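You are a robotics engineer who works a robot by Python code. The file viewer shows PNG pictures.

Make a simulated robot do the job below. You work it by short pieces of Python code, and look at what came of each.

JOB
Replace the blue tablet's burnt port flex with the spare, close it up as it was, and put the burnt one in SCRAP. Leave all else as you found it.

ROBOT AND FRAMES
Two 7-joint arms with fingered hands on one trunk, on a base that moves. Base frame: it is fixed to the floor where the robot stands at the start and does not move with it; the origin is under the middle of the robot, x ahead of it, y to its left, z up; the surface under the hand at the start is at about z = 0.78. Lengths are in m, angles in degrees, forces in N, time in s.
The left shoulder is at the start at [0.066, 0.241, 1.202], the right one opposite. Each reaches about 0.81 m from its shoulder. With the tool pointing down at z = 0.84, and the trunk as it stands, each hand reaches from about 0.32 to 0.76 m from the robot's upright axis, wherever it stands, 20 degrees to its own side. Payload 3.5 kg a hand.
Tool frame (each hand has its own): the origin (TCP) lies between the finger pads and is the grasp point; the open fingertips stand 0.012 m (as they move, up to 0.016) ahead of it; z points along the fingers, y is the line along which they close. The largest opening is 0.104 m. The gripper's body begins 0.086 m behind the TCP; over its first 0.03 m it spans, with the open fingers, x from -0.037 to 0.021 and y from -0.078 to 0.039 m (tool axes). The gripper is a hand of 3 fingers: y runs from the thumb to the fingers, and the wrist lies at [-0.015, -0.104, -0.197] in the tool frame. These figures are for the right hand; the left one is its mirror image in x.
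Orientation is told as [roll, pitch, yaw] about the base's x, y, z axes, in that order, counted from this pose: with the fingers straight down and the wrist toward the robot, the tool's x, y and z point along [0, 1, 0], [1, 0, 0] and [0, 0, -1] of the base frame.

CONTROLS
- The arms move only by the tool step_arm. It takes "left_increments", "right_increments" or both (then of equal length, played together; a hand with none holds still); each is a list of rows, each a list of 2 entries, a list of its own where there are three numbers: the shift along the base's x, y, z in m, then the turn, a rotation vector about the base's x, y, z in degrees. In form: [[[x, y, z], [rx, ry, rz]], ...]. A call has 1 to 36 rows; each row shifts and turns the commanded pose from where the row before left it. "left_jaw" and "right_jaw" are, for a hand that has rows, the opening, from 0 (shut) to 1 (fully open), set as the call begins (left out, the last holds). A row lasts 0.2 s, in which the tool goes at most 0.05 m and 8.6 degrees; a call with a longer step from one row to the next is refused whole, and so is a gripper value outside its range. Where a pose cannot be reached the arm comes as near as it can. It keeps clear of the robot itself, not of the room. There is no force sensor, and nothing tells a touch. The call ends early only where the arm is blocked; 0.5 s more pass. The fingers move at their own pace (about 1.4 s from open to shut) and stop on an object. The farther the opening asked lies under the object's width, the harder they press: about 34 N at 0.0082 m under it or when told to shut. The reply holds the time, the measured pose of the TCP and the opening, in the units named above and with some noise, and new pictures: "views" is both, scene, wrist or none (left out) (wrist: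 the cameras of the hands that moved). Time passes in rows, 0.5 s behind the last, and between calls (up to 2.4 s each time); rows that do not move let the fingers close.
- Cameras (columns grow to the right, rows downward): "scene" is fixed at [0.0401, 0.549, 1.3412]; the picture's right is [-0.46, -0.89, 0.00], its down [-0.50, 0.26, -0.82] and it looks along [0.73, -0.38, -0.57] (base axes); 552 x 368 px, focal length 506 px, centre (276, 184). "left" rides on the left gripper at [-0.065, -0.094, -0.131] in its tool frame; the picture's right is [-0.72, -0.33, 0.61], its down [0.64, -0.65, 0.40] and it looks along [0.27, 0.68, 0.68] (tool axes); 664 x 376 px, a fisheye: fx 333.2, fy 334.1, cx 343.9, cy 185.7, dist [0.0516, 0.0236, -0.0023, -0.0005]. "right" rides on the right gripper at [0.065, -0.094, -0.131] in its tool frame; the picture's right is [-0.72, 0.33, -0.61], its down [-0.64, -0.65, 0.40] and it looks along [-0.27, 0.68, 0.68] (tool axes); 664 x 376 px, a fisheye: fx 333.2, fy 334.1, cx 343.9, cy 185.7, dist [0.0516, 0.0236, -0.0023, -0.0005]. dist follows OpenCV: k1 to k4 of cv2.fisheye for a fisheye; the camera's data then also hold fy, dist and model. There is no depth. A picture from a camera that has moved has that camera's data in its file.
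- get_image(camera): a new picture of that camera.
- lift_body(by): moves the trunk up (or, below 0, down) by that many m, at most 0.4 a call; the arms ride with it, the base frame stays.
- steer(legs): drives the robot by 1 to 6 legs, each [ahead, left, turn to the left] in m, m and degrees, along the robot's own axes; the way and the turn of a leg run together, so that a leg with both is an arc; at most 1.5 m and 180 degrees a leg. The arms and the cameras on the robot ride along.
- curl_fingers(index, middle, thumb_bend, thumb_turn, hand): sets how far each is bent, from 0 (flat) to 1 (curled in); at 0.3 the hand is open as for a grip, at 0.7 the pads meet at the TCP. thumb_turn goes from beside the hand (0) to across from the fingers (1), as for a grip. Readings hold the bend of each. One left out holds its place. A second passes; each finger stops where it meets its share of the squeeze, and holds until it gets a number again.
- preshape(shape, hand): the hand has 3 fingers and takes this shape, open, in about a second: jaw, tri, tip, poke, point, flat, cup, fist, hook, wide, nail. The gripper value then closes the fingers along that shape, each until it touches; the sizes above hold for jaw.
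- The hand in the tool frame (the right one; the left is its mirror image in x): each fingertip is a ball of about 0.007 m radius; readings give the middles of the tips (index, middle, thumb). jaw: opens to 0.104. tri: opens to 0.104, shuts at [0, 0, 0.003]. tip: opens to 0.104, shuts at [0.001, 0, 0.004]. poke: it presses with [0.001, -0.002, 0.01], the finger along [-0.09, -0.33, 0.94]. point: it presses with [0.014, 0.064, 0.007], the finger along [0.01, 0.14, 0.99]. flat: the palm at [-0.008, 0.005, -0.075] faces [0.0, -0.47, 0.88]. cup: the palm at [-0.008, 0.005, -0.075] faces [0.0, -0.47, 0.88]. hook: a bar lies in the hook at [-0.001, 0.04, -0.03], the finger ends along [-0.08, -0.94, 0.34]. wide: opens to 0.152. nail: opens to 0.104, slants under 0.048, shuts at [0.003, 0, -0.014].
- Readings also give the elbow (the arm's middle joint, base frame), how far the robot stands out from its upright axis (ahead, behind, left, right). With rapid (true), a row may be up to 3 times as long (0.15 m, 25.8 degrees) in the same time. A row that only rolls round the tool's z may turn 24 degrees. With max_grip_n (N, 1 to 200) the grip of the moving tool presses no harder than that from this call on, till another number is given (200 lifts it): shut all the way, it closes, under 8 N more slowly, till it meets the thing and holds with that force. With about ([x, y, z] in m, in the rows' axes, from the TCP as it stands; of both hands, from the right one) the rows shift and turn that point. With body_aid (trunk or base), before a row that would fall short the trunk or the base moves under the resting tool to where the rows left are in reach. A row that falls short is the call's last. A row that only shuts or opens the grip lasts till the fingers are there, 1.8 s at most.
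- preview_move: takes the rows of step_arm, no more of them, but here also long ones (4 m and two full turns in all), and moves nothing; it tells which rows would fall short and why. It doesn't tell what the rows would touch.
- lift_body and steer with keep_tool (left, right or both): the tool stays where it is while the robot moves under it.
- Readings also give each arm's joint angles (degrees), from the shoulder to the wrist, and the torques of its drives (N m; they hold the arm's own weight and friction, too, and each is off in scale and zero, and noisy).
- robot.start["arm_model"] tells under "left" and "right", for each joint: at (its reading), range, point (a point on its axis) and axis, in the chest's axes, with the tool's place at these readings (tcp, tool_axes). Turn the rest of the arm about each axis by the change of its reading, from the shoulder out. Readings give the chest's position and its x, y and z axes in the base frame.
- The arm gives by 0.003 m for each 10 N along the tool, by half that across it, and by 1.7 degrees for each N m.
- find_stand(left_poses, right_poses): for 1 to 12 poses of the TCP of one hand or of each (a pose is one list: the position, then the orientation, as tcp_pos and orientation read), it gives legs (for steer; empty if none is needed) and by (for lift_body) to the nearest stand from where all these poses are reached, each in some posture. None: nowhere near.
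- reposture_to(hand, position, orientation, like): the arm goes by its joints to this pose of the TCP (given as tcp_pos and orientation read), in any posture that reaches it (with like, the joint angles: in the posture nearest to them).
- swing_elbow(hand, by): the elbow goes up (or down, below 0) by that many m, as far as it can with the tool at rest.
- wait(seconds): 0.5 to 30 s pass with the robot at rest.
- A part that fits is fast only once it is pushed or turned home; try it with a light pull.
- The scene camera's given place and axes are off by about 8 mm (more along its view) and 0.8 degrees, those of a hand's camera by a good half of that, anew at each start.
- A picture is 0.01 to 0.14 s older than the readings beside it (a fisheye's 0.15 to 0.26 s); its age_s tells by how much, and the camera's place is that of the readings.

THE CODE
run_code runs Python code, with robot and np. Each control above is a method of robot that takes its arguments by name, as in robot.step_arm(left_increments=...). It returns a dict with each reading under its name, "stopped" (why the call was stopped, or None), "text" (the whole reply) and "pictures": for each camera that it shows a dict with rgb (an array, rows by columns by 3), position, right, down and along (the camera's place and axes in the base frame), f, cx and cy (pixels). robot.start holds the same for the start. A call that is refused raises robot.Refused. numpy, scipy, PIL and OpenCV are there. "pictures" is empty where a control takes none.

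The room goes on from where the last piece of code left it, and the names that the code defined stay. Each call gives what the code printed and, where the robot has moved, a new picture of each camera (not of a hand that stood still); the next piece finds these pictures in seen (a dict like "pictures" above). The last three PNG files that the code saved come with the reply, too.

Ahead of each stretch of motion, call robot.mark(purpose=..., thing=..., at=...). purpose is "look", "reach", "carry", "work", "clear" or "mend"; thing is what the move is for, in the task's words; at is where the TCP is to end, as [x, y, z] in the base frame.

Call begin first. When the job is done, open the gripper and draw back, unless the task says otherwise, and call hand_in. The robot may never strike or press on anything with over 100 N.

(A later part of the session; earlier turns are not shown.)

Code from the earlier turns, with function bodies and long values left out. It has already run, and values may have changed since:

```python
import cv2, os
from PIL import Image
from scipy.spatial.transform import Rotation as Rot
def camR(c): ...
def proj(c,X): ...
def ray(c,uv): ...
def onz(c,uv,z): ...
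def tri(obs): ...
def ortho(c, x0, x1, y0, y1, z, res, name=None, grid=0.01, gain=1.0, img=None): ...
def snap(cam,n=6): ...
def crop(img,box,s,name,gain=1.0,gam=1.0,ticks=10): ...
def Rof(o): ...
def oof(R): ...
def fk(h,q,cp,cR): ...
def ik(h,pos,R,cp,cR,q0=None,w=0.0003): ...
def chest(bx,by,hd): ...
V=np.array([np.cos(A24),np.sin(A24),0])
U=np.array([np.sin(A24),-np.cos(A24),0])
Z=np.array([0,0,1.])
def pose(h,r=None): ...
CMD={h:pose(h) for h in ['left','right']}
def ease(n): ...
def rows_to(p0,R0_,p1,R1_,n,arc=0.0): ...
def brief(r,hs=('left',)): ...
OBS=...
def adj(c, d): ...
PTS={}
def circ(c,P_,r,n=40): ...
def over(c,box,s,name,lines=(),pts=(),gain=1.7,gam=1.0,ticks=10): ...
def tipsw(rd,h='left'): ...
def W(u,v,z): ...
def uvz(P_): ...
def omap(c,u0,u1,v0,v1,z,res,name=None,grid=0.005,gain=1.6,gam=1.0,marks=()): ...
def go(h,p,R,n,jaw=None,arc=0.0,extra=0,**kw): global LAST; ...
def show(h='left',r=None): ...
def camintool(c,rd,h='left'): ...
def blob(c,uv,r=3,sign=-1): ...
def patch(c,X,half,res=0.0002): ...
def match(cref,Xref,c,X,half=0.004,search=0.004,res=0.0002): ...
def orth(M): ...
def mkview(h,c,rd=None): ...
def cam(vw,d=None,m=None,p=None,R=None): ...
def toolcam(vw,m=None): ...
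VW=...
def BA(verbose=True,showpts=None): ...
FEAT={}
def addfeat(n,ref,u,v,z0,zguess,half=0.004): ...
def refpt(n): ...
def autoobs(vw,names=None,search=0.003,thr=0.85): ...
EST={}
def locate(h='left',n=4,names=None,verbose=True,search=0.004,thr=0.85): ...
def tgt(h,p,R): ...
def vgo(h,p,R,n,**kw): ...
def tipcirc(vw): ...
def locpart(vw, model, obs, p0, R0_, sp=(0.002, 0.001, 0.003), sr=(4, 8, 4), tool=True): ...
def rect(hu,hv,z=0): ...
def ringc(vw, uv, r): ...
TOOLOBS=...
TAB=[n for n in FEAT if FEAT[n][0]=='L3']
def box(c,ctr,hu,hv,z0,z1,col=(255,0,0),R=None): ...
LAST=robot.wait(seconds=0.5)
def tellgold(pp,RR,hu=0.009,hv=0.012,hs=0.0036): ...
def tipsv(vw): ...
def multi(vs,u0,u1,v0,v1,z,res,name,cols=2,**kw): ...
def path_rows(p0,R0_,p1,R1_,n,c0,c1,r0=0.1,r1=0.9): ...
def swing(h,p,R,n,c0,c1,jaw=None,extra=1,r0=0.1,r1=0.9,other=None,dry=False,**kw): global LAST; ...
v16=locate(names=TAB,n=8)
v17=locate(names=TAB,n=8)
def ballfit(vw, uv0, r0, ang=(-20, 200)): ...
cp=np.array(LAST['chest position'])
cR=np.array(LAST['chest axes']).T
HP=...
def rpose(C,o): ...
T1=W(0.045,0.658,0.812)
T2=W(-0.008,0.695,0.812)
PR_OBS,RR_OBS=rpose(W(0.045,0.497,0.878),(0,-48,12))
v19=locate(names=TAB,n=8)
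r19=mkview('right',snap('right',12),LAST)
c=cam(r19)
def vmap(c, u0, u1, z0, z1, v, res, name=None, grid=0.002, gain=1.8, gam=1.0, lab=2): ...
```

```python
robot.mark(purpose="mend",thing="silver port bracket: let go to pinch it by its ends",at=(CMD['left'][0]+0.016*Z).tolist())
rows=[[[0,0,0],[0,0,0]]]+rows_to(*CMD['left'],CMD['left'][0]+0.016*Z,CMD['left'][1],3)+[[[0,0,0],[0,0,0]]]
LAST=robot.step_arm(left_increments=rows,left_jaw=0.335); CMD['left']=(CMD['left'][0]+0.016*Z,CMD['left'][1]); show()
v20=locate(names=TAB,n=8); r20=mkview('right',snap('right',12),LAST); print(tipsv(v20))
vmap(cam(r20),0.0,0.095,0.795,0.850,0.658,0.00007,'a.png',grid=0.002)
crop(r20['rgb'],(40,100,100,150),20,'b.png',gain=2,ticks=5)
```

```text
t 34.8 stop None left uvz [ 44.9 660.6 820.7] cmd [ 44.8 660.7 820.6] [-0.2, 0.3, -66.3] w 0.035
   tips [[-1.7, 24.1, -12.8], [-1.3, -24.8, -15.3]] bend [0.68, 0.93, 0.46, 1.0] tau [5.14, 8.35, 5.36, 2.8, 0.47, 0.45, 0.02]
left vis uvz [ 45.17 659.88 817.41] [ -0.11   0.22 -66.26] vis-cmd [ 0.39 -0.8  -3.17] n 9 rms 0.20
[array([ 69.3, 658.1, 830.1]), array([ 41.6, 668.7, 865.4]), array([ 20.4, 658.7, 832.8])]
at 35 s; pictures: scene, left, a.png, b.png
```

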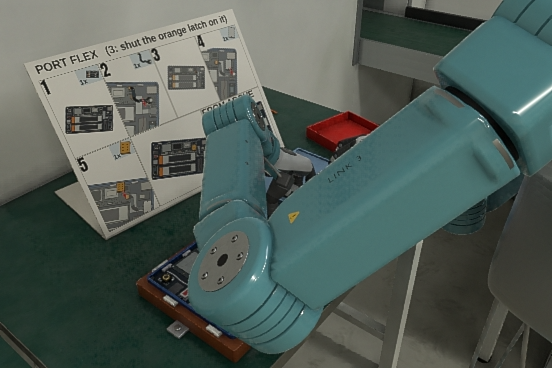

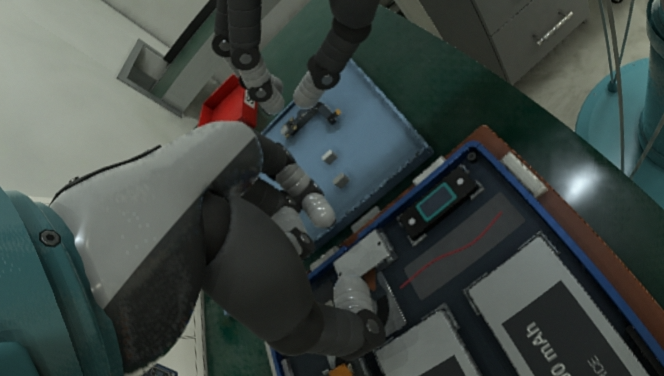

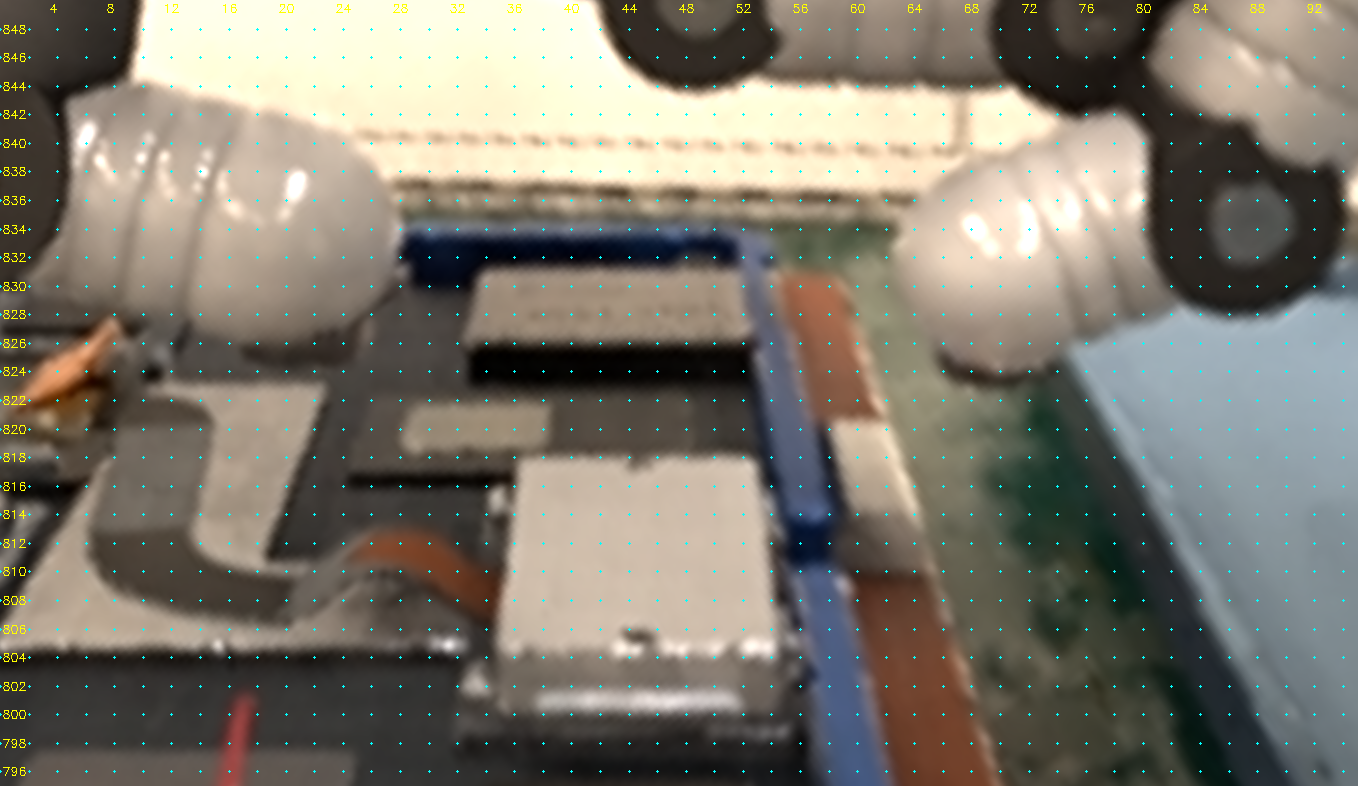

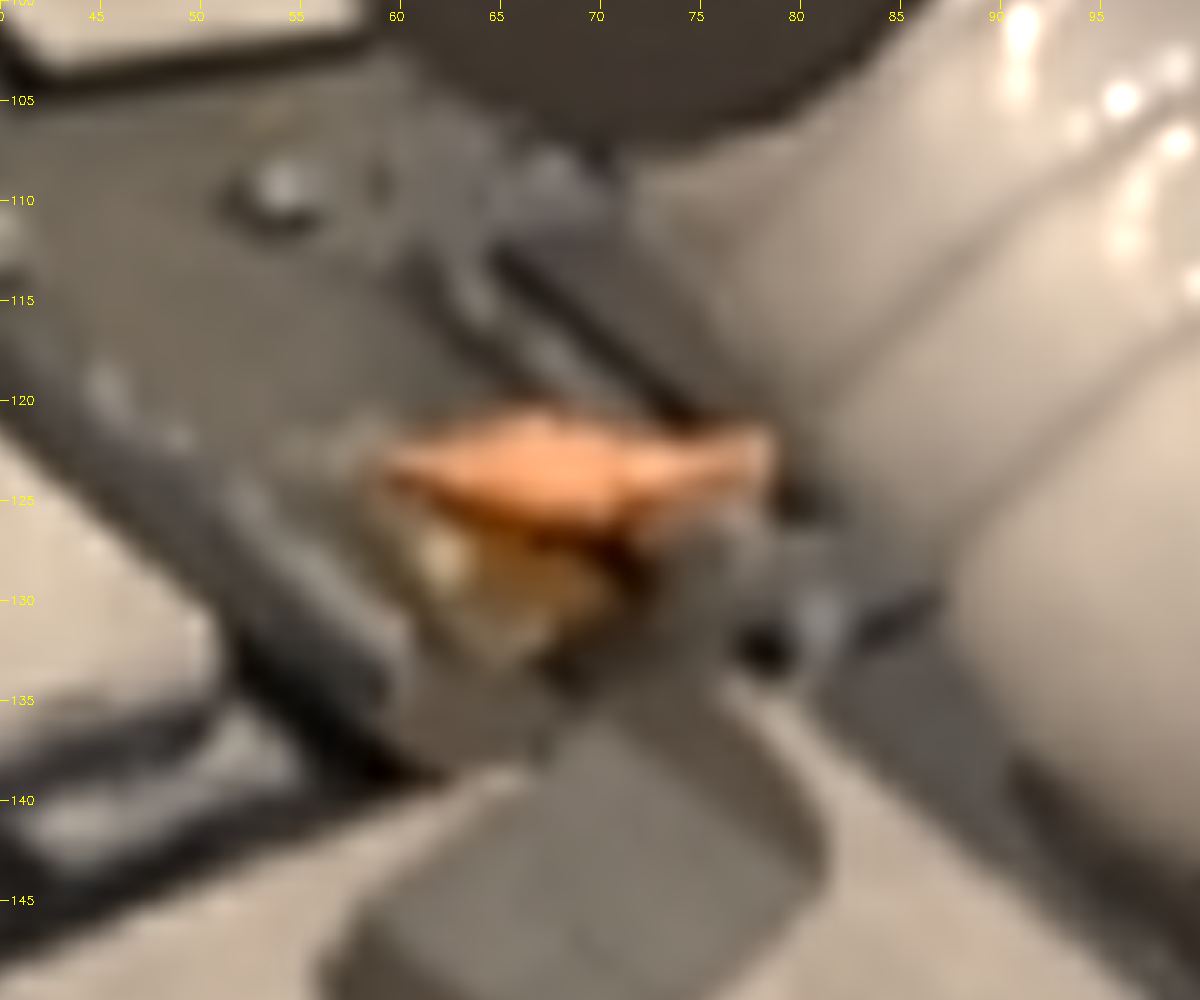

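```python
OBS['R19']=dict(s1=tuple(blob(r19,(96.8,226.2),6,1)),s2=tuple(blob(r19,(68.8,269.3),7,1)),b2=(113.9,207.9),spk=(84.4,245.05),pad2=(36.7,150.6),rc=(226,310.8),rd=(266.3,332),barS=(289.3,292.5),k3=(327.7,348),k4=(341.3,354),k1=(322,338.3))
TOOLOBS+=[('L17',v17['rd']['left_fingertips'][0],(327.3,224.2),1.5),('L17',v17['rd']['left_fingertips'][2],(346.7,275),1.8)]
BA(showpts=['gA','b1','b2','s1','s2','rb','rc','rd','k1','k3','barL','barS','tongue','l1','pad1','pad2'])
r20['d']=VW['R19']['d']
vmap(cam(r20),-0.025,0.025,0.798,0.825,0.6955,0.00004,'a.png',grid=0.001,gain=2)
ims=[omap(cam(v),-0.025,0.015,0.675,0.715,0.809,0.00007,None,gain=2.2) for v in (v16,v17,v20)]
Image.fromarray(np.hstack(ims)).save('b.png')
for C,o in [(W(0.215,0.500,0.905),(0,-42,32)),(W(0.225,0.490,0.905),(0,-45,30)),(W(0.225,0.490,0.905),(0,-45,25))]:
    p,R=rpose(C,o); c=cam(VW['R2'],p=p,R=R); pts=np.array([uvz(p+R@q) for q in HP])
    q,e,J=ik('right',p,R,cp,cR,q0=np.array(LAST['right_joint angles']))
    print(o,'tcp',(uvz(p)*1000).round(),'px',proj(c,T1)[0].round(),proj(c,W(0.139,0.655,0.795))[0].round(),'minz %.3f'%pts[:,2].min(),'minu %.3f'%pts[:10,0].min(),q.round(),round(e,4),J[3].round(2))
for p,o in [(W(0.045,0.658,0.803),24),(W(0.139,0.657,0.787),-66),(W(0.027,0.658,0.803),24),(W(0.223,0.655,0.785),114)]:
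    q,e,J=ik('left',p,Rof([0,0,o]),cp,cR); print(o,q.round(),round(e,4),J[3].round(2))
```

```text
cost 105.50153060630632
left [ 0.04  0.45 -0.27] [ 0.1 -4.2 -3.6] sd [0.3 0.4 0.6]
right [-0.39  0.16 -0.13] [-5.2 -0.7  7.8] sd [0.7 0.6 0.7]
L0 15 rms 0.22 max 0.54 rc [0.01 0.04 0.04] [ 0.  -0.5 -0.7]
L1 32 rms 0.15 max 0.62 pad2 [ 0.02  0.03 -0.  ] [-1.1  0.6  0.1]
L2 37 rms 0.14 max 0.62 k3 [-0.02 -0.04 -0.02] [ 0.1 -0.2  0.6]
R0 28 rms 0.17 max 0.57 barL [-0.12  0.09 -0.03] [ 0.4 -0.2 -0.6]
R1 12 rms 0.13 max 0.24 k1 [-0.04  0.05  0.03] [ 0.  -0.7  0.1]
R2 11 rms 0.22 max 0.66 k3 [ 0.09 -0.04 -0.04] [-0.1  0.2  0. ]
L3 30 rms 0.09 max 0.36 pad2 [0.02 0.11 0.02] [ 0.   0.4 -0.9]
L8 9 rms 0.17 max 0.31 barS [ 0.02 -0.01  0.06] [ 0.3 -0.3  0.6]
L4 21 rms 0.12 max 0.56 pad2 [-0.09  0.06  0.04] [-0.  -0.5  1.6]
L6 16 rms 0.08 max 0.20 pad2 [0.01 0.02 0.05] [-0.  -0.5 -0.4]
L7 17 rms 0.09 max 0.38 pad2 [-0.    0.01 -0.1 ] [ 0.2  0.2 -0.8]
L19 9 rms 0.15 max 0.42 pad2 [ 0.01 -0.04  0.01] [0.1 0.6 0.3]
L16 10 rms 0.15 max 0.56 pad2 [ 0.02 -0.03 -0.13] [ 0.2  0.8 -0. ]
L17 10 rms 0.07 max 0.16 b1 [ 0.   -0.05  0.01] [-0.2  0.4  0.3]
R19 11 rms 0.18 max 0.32 k4 [ 0.05 -0.04  0.05] [ 0.  -0.2  0.1]
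b1 [ 44.7 672.3 811.4] sd [0.5 0.3 0.6]
b2 [ 44.6 643.3 811.7] sd [0.4 0.3 0.5]
barL [223.6 761.6 791. ] sd [0.5 0.5 0.6]
barS [200.5 737.7 791.1] sd [0.5 0.4 0.6]
gA [ -4.7 701.3 810.9] sd [0.5 0.3 0.6]
k1 [214.6 682.3 792.1] sd [0.5 0.4 0.6]
k3 [215.  671.2 792.3] sd [0.5 0.4 0.6]
l1 [-23.9 666.8 809.8] sd [0.4 0.3 0.6]
pad1 [ 17.6 702.1 807.2] sd [0.5 0.3 0.6]
pad2 [  1.1 650.7 807.6] sd [0.4 0.3 0.5]
rb [150.4 722.8 791.4] sd [0.4 0.4 0.6]
rc [124.5 655.3 791.2] sd [0.4 0.4 0.5]
rd [153.5 655.1 791.2] sd [0.4 0.4 0.5]
s1 [ 43.4 622.2 810.8] sd [0.4 0.3 0.5]
s2 [ 43.7 590.2 810.5] sd [0.4 0.3 0.5]
tongue [185.2 627.9 791.6] sd [0.5 0.4 0.6]
[[0.4, 0.0], [0.7, -0.1], [-0.5, -2.6], [0.1, 0.7], [0.5, -0.0], [1.9, 0.2], [0.5, -1.2], [-1.4, -0.8], [0.3, 1.2], [1.4, 0.2], [0.4, 0.3], [0.2, -0.1], [-0.2, -0.3], [-0.9, -2.6], [-0.9, -1.2], [0.3, -0.3]]
(0, -42, 32) tcp [260. 658. 872.] px [ 8. 75.] [ 81. 204.] minz 0.860 minu 0.244 [ 34.  16. -65. 100. -32. -38.  64.] 0.0 [ 0.41 -0.34  0.94]
(0, -45, 30) tcp [275. 648. 880.] px [-11.  73.] [ 59. 197.] minz 0.866 minu 0.258 [ 30.  18. -63. 103. -38. -37.  67.] 0.0 [ 0.39 -0.35  0.94]
(0, -45, 25) tcp [289. 643. 880.] px [-42.  55.] [ 34. 182.] minz 0.866 minu 0.269 [ 28.  18. -62. 104. -41. -42.  68.] 0.0 [ 0.38 -0.35  0.93]
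24 [ 35.  55. -62. 124.  12. -84.  89.] 0.0 [0.37 0.43 1.04]
-66 [ 42.  48. -55.  98.  74. -52. -33.] 0.0 [0.4  0.4  1.03]
24 [ 31.  58. -59. 125.  12. -82.  88.] 0.0 [0.35 0.44 1.04]
114 [  77.   -3. -104.   47.   76. -103.  169.] 0.0 [0.55 0.15 1.09]
at 35 s; pictures: a.png, b.png
```

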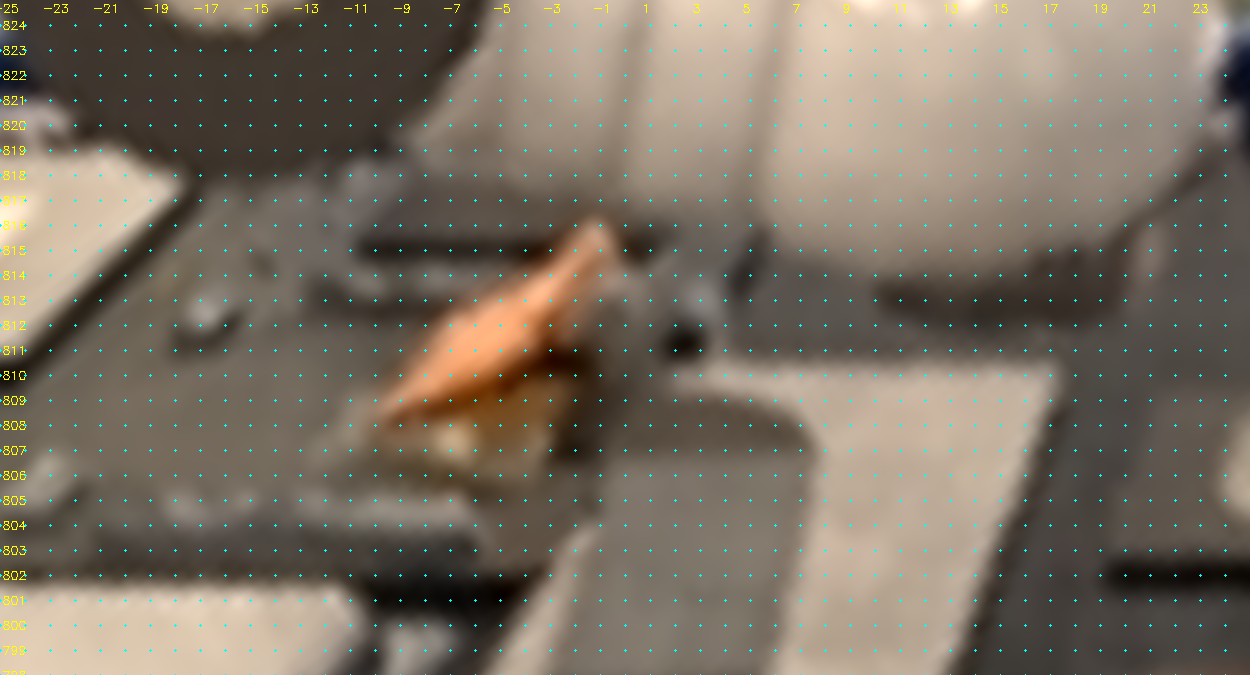

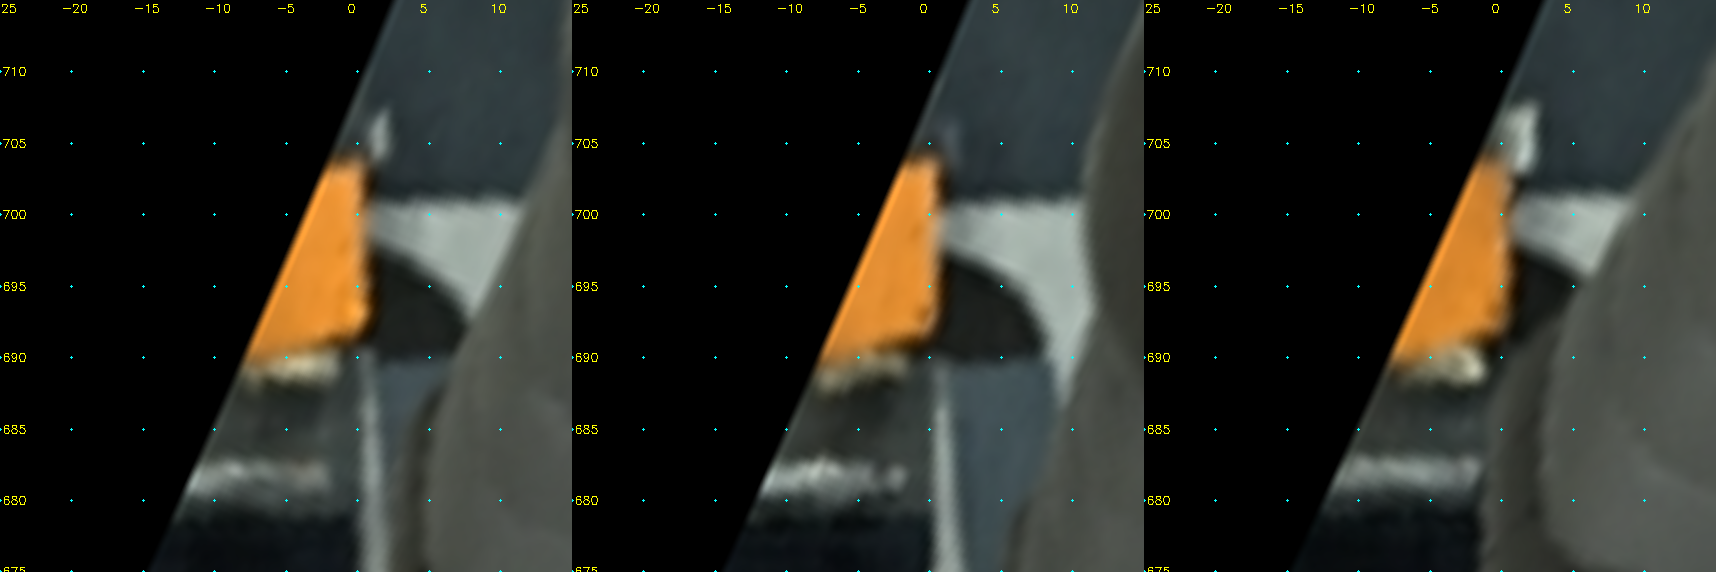

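```python
PR_W,RR_W=rpose(W(0.212,0.505,0.900),(0,-42,38))
c=cam(VW['R2'],p=PR_W,R=RR_W); print(uvz(PR_W),proj(c,T1),proj(c,W(0.139,0.655,0.795)),min(uvz(PR_W+RR_W@q)[0] for q in HP))
def tilt(R,ax,deg): return R@Rot.from_rotvec(np.radians(deg)*np.array(ax,float)).as_matrix()
# about tool x: lowers the thumb against the index
RB=tilt(Rof([0.3,0.1,23.85]),[1,0,0],-1.0)
print('thumb z',(RB@[0,-0.022,-0.015])[2],'index z',(RB@[0,0.022,-0.015])[2])
pB=W(0.0425,0.6580,0.813)-W(0.0005,-0.0004,-0.0014)
swing('left',pB,RB,15,0.02*Z,0.025*Z,r0=0.1,r1=0.97,other=('right',PR_W,RR_W,W(0.08,0,0.01),W(-0.01,0,0)),dry=True)
```

```text
[0.2403 0.667  0.8671] [[42.3661 90.0117]] [[110.9459 221.1487]] 0.1958158327690311
thumb z 0.014652388184829643 index z 0.01534349962030194
left_increments [[45, 661, 822], [45, 661, 825], [45, 661, 827], [44, 660, 830], [44, 660, 832], [44, 660, 834], [44, 660, 834], [43, 659, 834], [43, 659, 832], [43, 659, 830], [42, 659, 827], [42, 659, 823], [42, 658, 820], [42, 658, 817], [42, 658, 814], [42, 658, 814]]
max 0.003544402772396195 8.038622382358868
right_increments [[149, 632, 862], [159, 633, 863], [170, 634, 864], [182, 636, 865], [194, 639, 866], [205, 643, 867], [214, 647, 868], [221, 652, 868], [227, 657, 868], [231, 660, 868], [234, 663, 867], [236, 665, 867], [238, 666, 867], [239, 667, 867], [240, 667, 867], [240, 667, 867]]
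max 0.012220656919765874 2.0810654808719278
every row is in reach
left fingertips at the last pose, as now bent (base frame): [[0.64, 0.238, 0.827], [0.61, 0.235, 0.862], [0.595, 0.218, 0.828]]
right fingertips at the last pose, as now bent (base frame): [[0.711, 0.063, 0.87], [0.721, 0.049, 0.87], [0.702, 0.048, 0.857]]
at 35 s; pictures: scene
```

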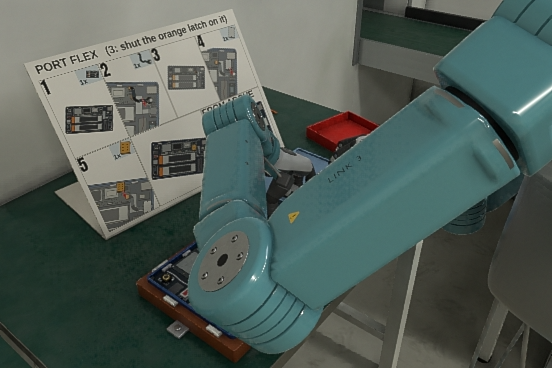

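```python
robot.mark(purpose="reach",thing="silver port bracket of the blue tablet, by its ends",at=W(0.0425,0.658,0.802).tolist())
swing('left',pB,RB,14,0.0*Z,0.008*Z,r0=0.05,r1=1.0,other=('right',PR_W,RR_W,W(0.08,0,0.01),W(-0.01,0,0)),extra=2)
print(LAST['left_joint angles'],LAST['left_elbow'])
v21=locate(names=TAB,n=8); r21=mkview('right',snap('right',12),LAST); print(tipsv(v21),list(v21['obs']))
over(v21,(290,190,420,330),8,'a.png',tipcirc(v21),[(proj(cam(v21),PTS[n])[0],(0,255,0)) for n in PTS],gain=1.9)
over(r21,(0,20,140,160),8,'b.png',[],[(proj(cam(r21),PTS[n])[0],(0,255,0)) for n in PTS],gain=1.9)
```

```text
t 38.1 stop None left uvz [ 43.3 658.3 813.7] cmd [ 42.  658.4 814.4] [0.0, -0.8, 23.8] w 0.035
   tips [[-1.7, 24.1, -12.8], [-1.3, -24.8, -15.3]] bend [0.68, 0.93, 0.46, 1.0] tau [3.64, 3.41, 2.05, 4.09, -0.22, 0.65, -0.02]
t 38.1 stop None right uvz [239.8 667.1 865.7] cmd [240.3 667.  867.1] [-0.2, -42.0, 38.3] w 0.0059
   tips [[6.5, 9.5, 3.3], [-0.4, -11.4, 3.5]] bend [0.68, 0.68, 0.68, 1.0] tau [15.37, -1.22, 4.66, 2.75, -0.47, -0.03, 0.12]
[2.2, 20.3, -12.1, 126.4, -6.3, -87.9, 41.8] [0.273, 0.297, 0.9156]
few marks ['t5']
left vis uvz [ 43.33 657.81 812.77] [ 0.08 -0.82 23.75] vis-cmd [ 1.33 -0.59 -1.63] n 1 rms 0.00
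[array([ 45.1, 681.7, 825.9]), array([ 34.7, 653.4, 860.7]), array([ 44.5, 632.8, 827.7])] ['t5']
at 38 s; pictures: scene, right, left, a.png, b.png
```

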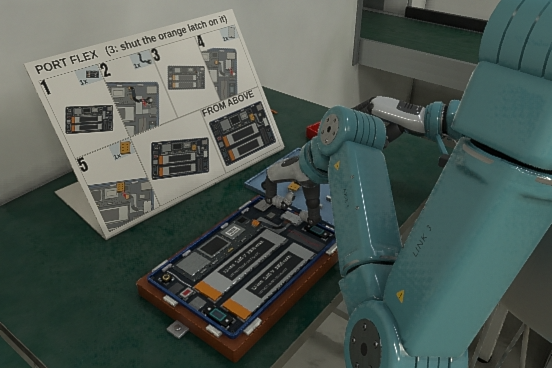

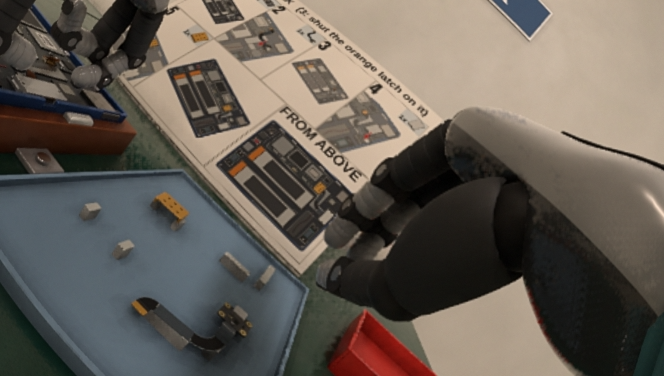

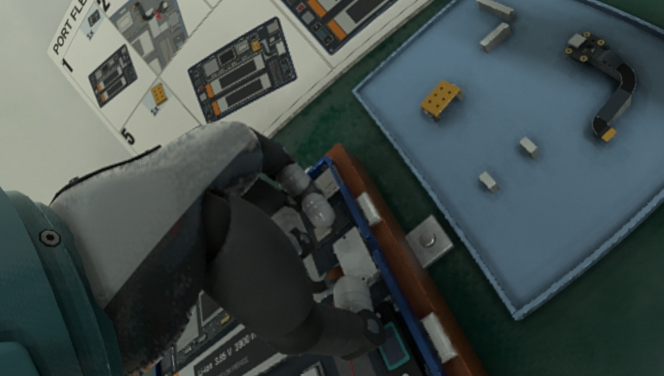

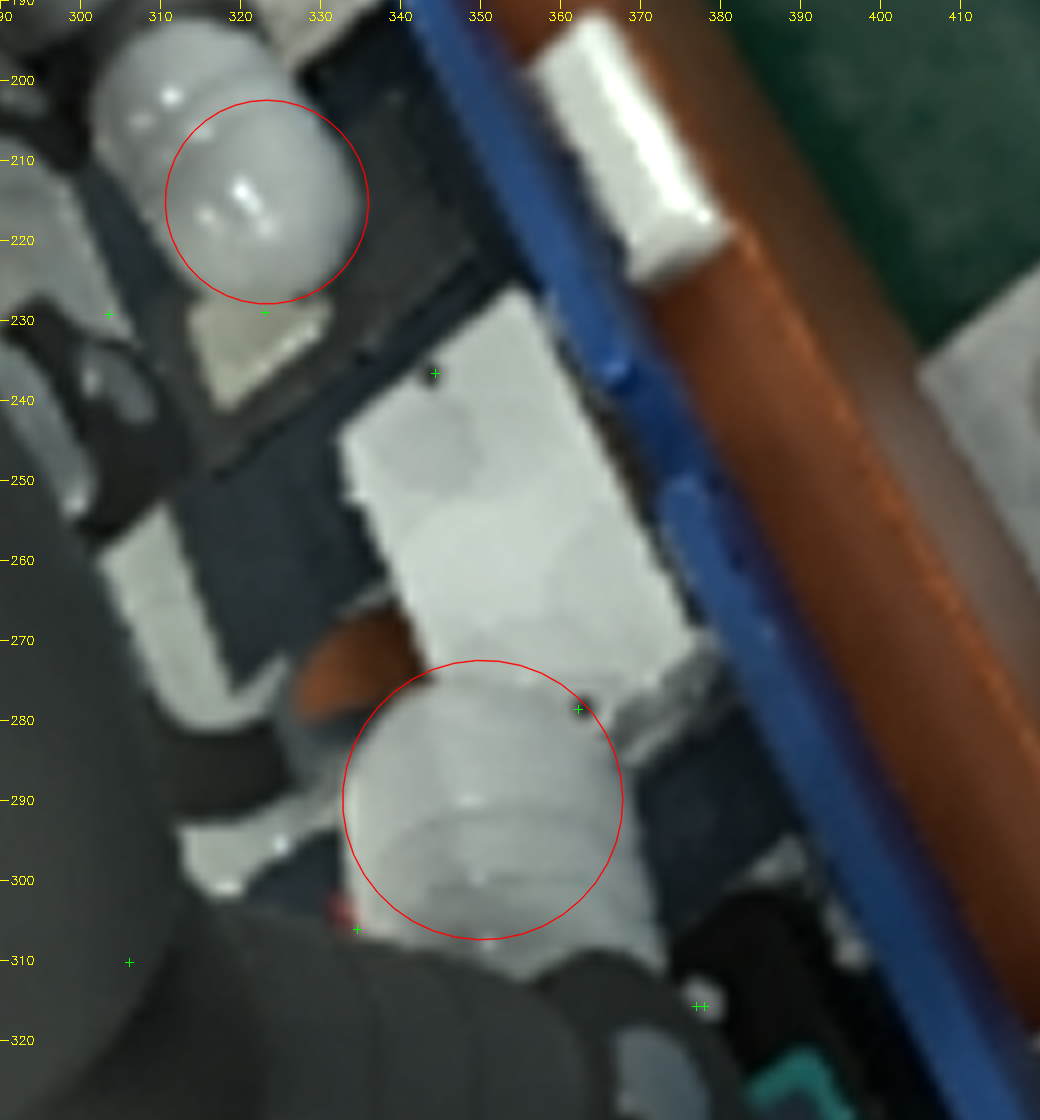

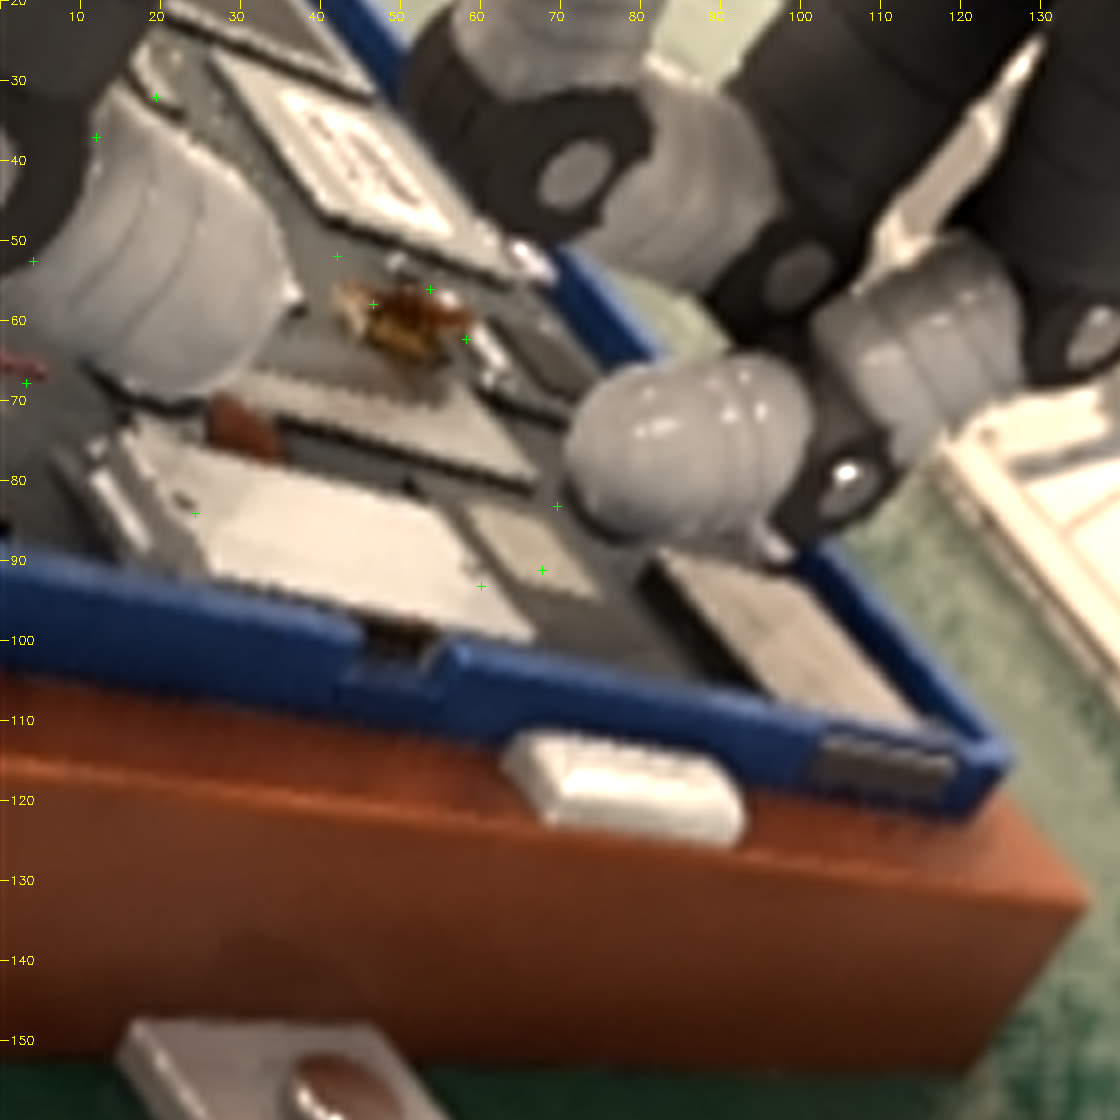

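```python
over(v21,(465,5,650,205),6,'a.png',[],[(proj(cam(v21),PTS[n])[0],(255,0,0)) for n in PTS],gain=1.6)
omap(cam(v21),0.02,0.25,0.58,0.79,0.7912,0.0002,'b.png',grid=0.01)
over(r21,(65,180,290,370),5,'c.png',[],[(proj(cam(r21),PTS[n])[0],(255,0,0)) for n in PTS],gain=1.8)
```

```text
at 38 s; pictures: a.png, b.png, c.png
```

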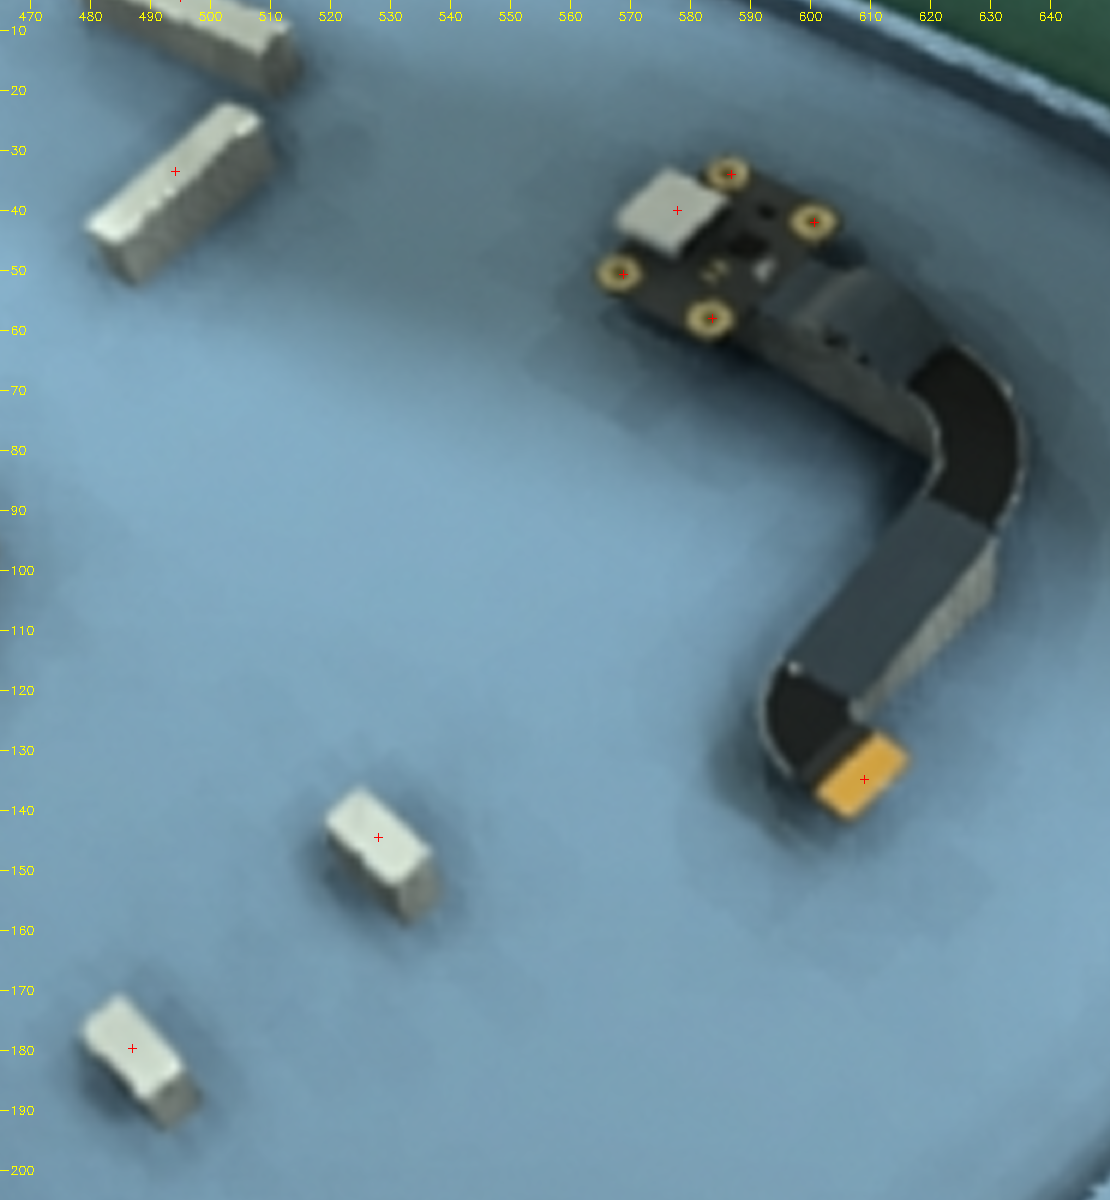

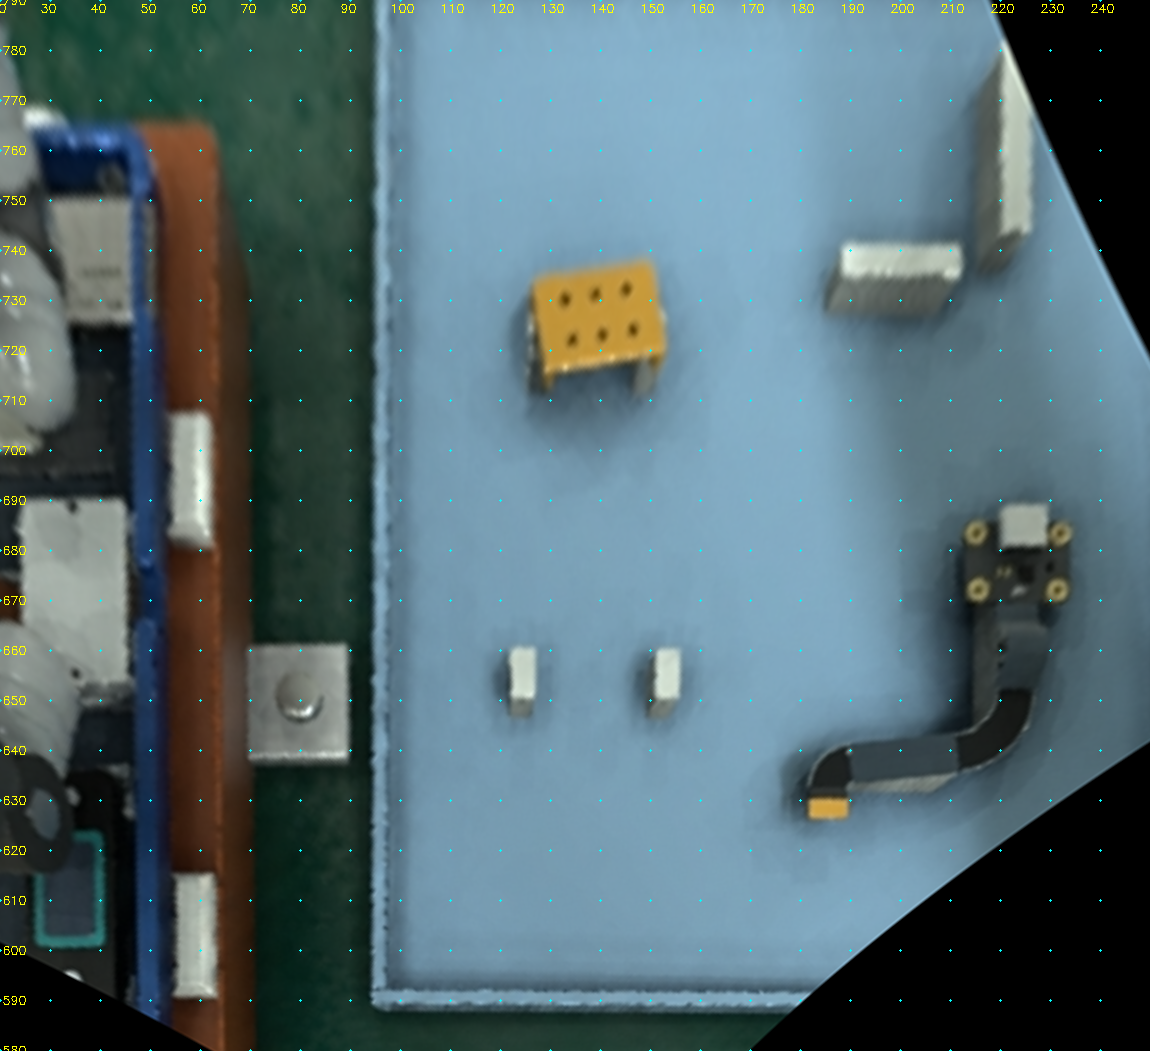

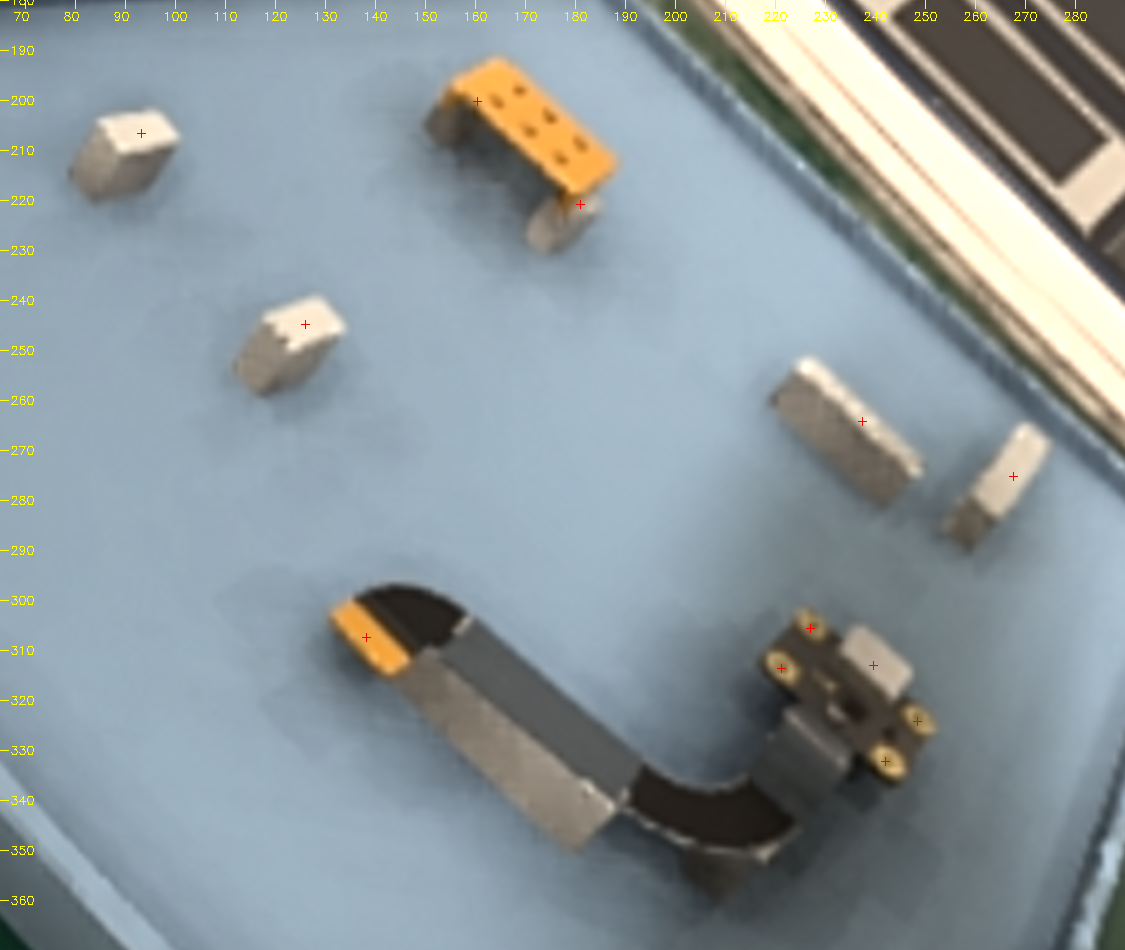

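```python
VW['L21']=v21; VW['R21']=r21
OBS['L21']=dict(port=(577,40.2),tongue=(608.7,134.5),rd=(527.8,144.3),rc=(487,179.6),barS=(493.8,33.6),b1=(343.6,236.7),b2=(362.7,278.6),s1=(377.6,315.2))
OBS['L21'].update({n:ringc(v21,uv,4) for n,uv in dict(k1=(568.2,50.4),k2=(586.2,33.8),k3=(583.3,58),k4=(600.4,41.9)).items()})
OBS['R21']=dict(rc=(92.5,206.2),rd=(125.8,244.6),tongue=(139,307.5),k1=(227.2,305),k3=(221.5,313.5),k2=(248.6,324),k4=(242.5,332.4),port=(240.3,312.4),barS=(237.3,263.7),barL=(267.3,274.3),b1=(59,90.7),b2=(23,82.5))
GD={'hA':(133,730),'hB':(139,731),'hC':(145.2,732),'hD':(134.3,722),'hE':(140.3,723),'hF':(146.5,724)}
for n,(u,v) in GD.items(): OBS['L21'][n]=tuple(blob(v21,proj(cam(v21),W(u/1e3,v/1e3,0.7912))[0],2))
for n,uv in dict(hA=(168.8,198),hB=(174.8,203.1),hC=(181,208.8),hD=(164.4,200.4),hE=(171,206.2),hF=(177.2,211.8)).items(): OBS['R21'][n]=tuple(blob(r21,uv,2))
BA(showpts=['gA','b1','b2','s1','rb','rc','rd','k1','k2','k3','k4','barL','barS','tongue','port']+list(GD))
print(uvz(cam(v21)['p']),tipsv(v21))
```

```text
cost 119.95843651073942
left [ 0.03  0.45 -0.29] [ 0.1 -4.3 -3.7] sd [0.3 0.4 0.5]
right [-0.41  0.25 -0.18] [-5.7 -0.8  7.9] sd [0.6 0.6 0.6]
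L0 15 rms 0.21 max 0.52 rc [0.01 0.04 0.04] [ 0.  -0.6 -0.7]
L1 32 rms 0.15 max 0.58 pad2 [0.01 0.03 0.01] [-1.2  0.6  0.1]
L2 37 rms 0.14 max 0.62 k3 [-0.03 -0.04 -0.01] [ 0.1 -0.2  0.6]
R0 28 rms 0.17 max 0.56 pad2 [-0.07  0.09 -0.01] [ 0.4 -0.3 -0.4]
R1 12 rms 0.13 max 0.27 rc [-0.01  0.05  0.07] [-0.2 -0.6  0.3]
R2 11 rms 0.23 max 0.66 k3 [ 0.12 -0.04 -0.02] [-0.2  0.3  0.1]
L3 30 rms 0.11 max 0.34 pad2 [0.01 0.1  0.02] [ 0.   0.4 -0.9]
L8 9 rms 0.15 max 0.27 barS [ 0.02 -0.02  0.09] [ 0.3 -0.2  0.5]
L4 21 rms 0.11 max 0.54 pad2 [-0.09  0.06  0.04] [-0.  -0.5  1.6]
L6 16 rms 0.08 max 0.21 pad2 [0.01 0.02 0.05] [-0.  -0.5 -0.4]
L7 17 rms 0.09 max 0.36 pad2 [-0.    0.01 -0.09] [ 0.2  0.2 -0.8]
L19 9 rms 0.16 max 0.48 pad2 [ 0.01 -0.04  0.01] [0.1 0.6 0.3]
L16 10 rms 0.15 max 0.61 pad2 [ 0.02 -0.03 -0.13] [ 0.2  0.7 -0.1]
L17 10 rms 0.09 max 0.29 b1 [ 0.   -0.05  0.02] [-0.2  0.4  0.3]
R19 11 rms 0.20 max 0.38 k4 [ 0.07 -0.02  0.11] [ 0.2 -0.2  0.1]
L21 18 rms 0.09 max 0.26 port [-0.01  0.02 -0.06] [-0.  -0.2  0.3]
R21 18 rms 0.12 max 0.35 port [-0.03 -0.04 -0.26] [-0.   0.3 -0.5]
b1 [ 44.4 672.  811.9] sd [0.3 0.3 0.5]
b2 [ 44.7 643.2 811.7] sd [0.3 0.3 0.4]
barL [223.5 761.6 791.1] sd [0.5 0.4 0.6]
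barS [200.5 737.8 791.1] sd [0.4 0.4 0.5]
gA [ -4.7 701.2 810.9] sd [0.4 0.3 0.6]
hA [132.5 725.4 795.6] sd [0.5 0.4 0.6]
hB [138.4 726.4 795.7] sd [0.5 0.4 0.6]
hC [144.4 727.1 795.9] sd [0.5 0.4 0.6]
hD [133.9 717.5 795.6] sd [0.5 0.4 0.6]
hE [139.9 718.8 795.4] sd [0.5 0.4 0.6]
hF [145.7 719.5 795.7] sd [0.5 0.4 0.6]
k1 [214.6 682.3 792.2] sd [0.4 0.4 0.5]
k2 [231.3 682.2 792.3] sd [0.4 0.4 0.5]
k3 [215.1 671.2 792.3] sd [0.4 0.4 0.5]
k4 [230.7 671.1 792.3] sd [0.4 0.4 0.5]
port [222.9 681.9 794.4] sd [0.4 0.4 0.5]
rb [150.5 722.8 791.4] sd [0.4 0.3 0.5]
rc [124.6 655.3 791.1] sd [0.4 0.3 0.5]
rd [153.6 655.1 791.2] sd [0.4 0.3 0.5]
s1 [ 43.5 622.2 810.7] sd [0.3 0.3 0.5]
tongue [185.4 627.9 791.7] sd [0.4 0.4 0.5]
[[0.4, 0.0], [0.7, -0.1], [-0.6, -2.6], [0.1, 0.7], [0.5, -0.0], [1.8, 0.2], [0.7, -1.2], [-1.2, -0.8], [0.3, 1.3], [1.3, 0.2], [0.4, 0.4], [0.2, -0.1], [-0.3, -0.3], [-0.9, -2.6], [-0.9, -1.2], [0.2, -0.3]]
[0.0433 0.6576 0.813 ] [array([ 45.1, 681.5, 826.2]), array([ 34.6, 653.2, 861. ]), array([ 44.5, 632.6, 828. ])]
at 38 s; pictures: none, as the robot has not moved
```

```python
for n,half in [('rc',0.007),('rd',0.007),('tongue',0.005)]: FEAT[n]=('L21',half)
def alias(n,src,ref,half): 
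    PTS[n]=PTS[src].copy(); FEAT[n]=(ref,half); XOBS[n]=(ref,OBS[ref][src])
XOBS={}
def refpt(n):
    ref,half=FEAT[n]; c=cam(VW[ref]); uv=XOBS[n][1] if n in XOBS else OBS[ref][n]
    return c,onz(c,uv,PTS[n][2]),half
def addx(n,ref,u,v,z0,z,half):
    c=cam(VW[ref]); uv=proj(c,W(u/1e3,v/1e3,z0))[0]; PTS[n]=onz(c,uv,z); FEAT[n]=(ref,half); XOBS[n]=(ref,uv)
for n in ['k1','k2','k3','k4']: alias(n+'x',n,'L21',0.003)
alias('hx','hB','L21',0.008); alias('barSx','barS','L21',0.014)
addx('notch','L21',49.5,671,0.7912,0.8106,0.006); addx('spkc','L21',35,603,0.7912,0.8107,0.006)
addx('matc','L21',97,591,0.7912,0.791,0.006)
T24=['rc','rd','tongue','k1x','k2x','k3x','k4x','hx','barSx','notch','spkc','matc']
c=cam(v21); EST['left']=(c['p'],c['R'],CMD['left'][0].copy(),CMD['left'][1].copy())
p2,_=tgt('left',W(0.0430,0.6578,0.8023),c['R'])
go('left',p2,CMD['left'][1],4,extra=2)
v22=locate(names=T24,n=8); r22=mkview('right',snap('right',12),LAST); print(tipsv(v22),list(v22['obs']))
over(v22,(290,190,420,330),8,'a.png',tipcirc(v22),gain=1.9)
over(r22,(0,50,100,120),12,'b.png',gain=1.9)
```

```text
t 39.4 stop None left uvz [ 42.1 657.8 804.5] cmd [ 41.7 658.6 803.7] [0.2, -0.7, 23.7] w 0.0348
   tips [[-1.7, 24.1, -12.8], [-1.3, -24.8, -15.3]] bend [0.68, 0.93, 0.46, 1.0] tau [3.06, 2.64, 2.12, 4.26, -0.13, 0.5, 0.0]
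left vis uvz [ 42.76 658.12 803.07] [ 0.14 -0.79 23.78] vis-cmd [ 1.05 -0.47 -0.59] n 11 rms 0.08
[array([ 44.6, 682. , 816.2]), array([ 34.2, 653.7, 851. ]), array([ 44. , 633.1, 818. ])] ['rc', 'rd', 'tongue', 'k1x', 'k2x', 'k3x', 'k4x', 'hx', 'barSx', 'notch', 'matc']
at 39 s; pictures: scene, left, a.png, b.png
```

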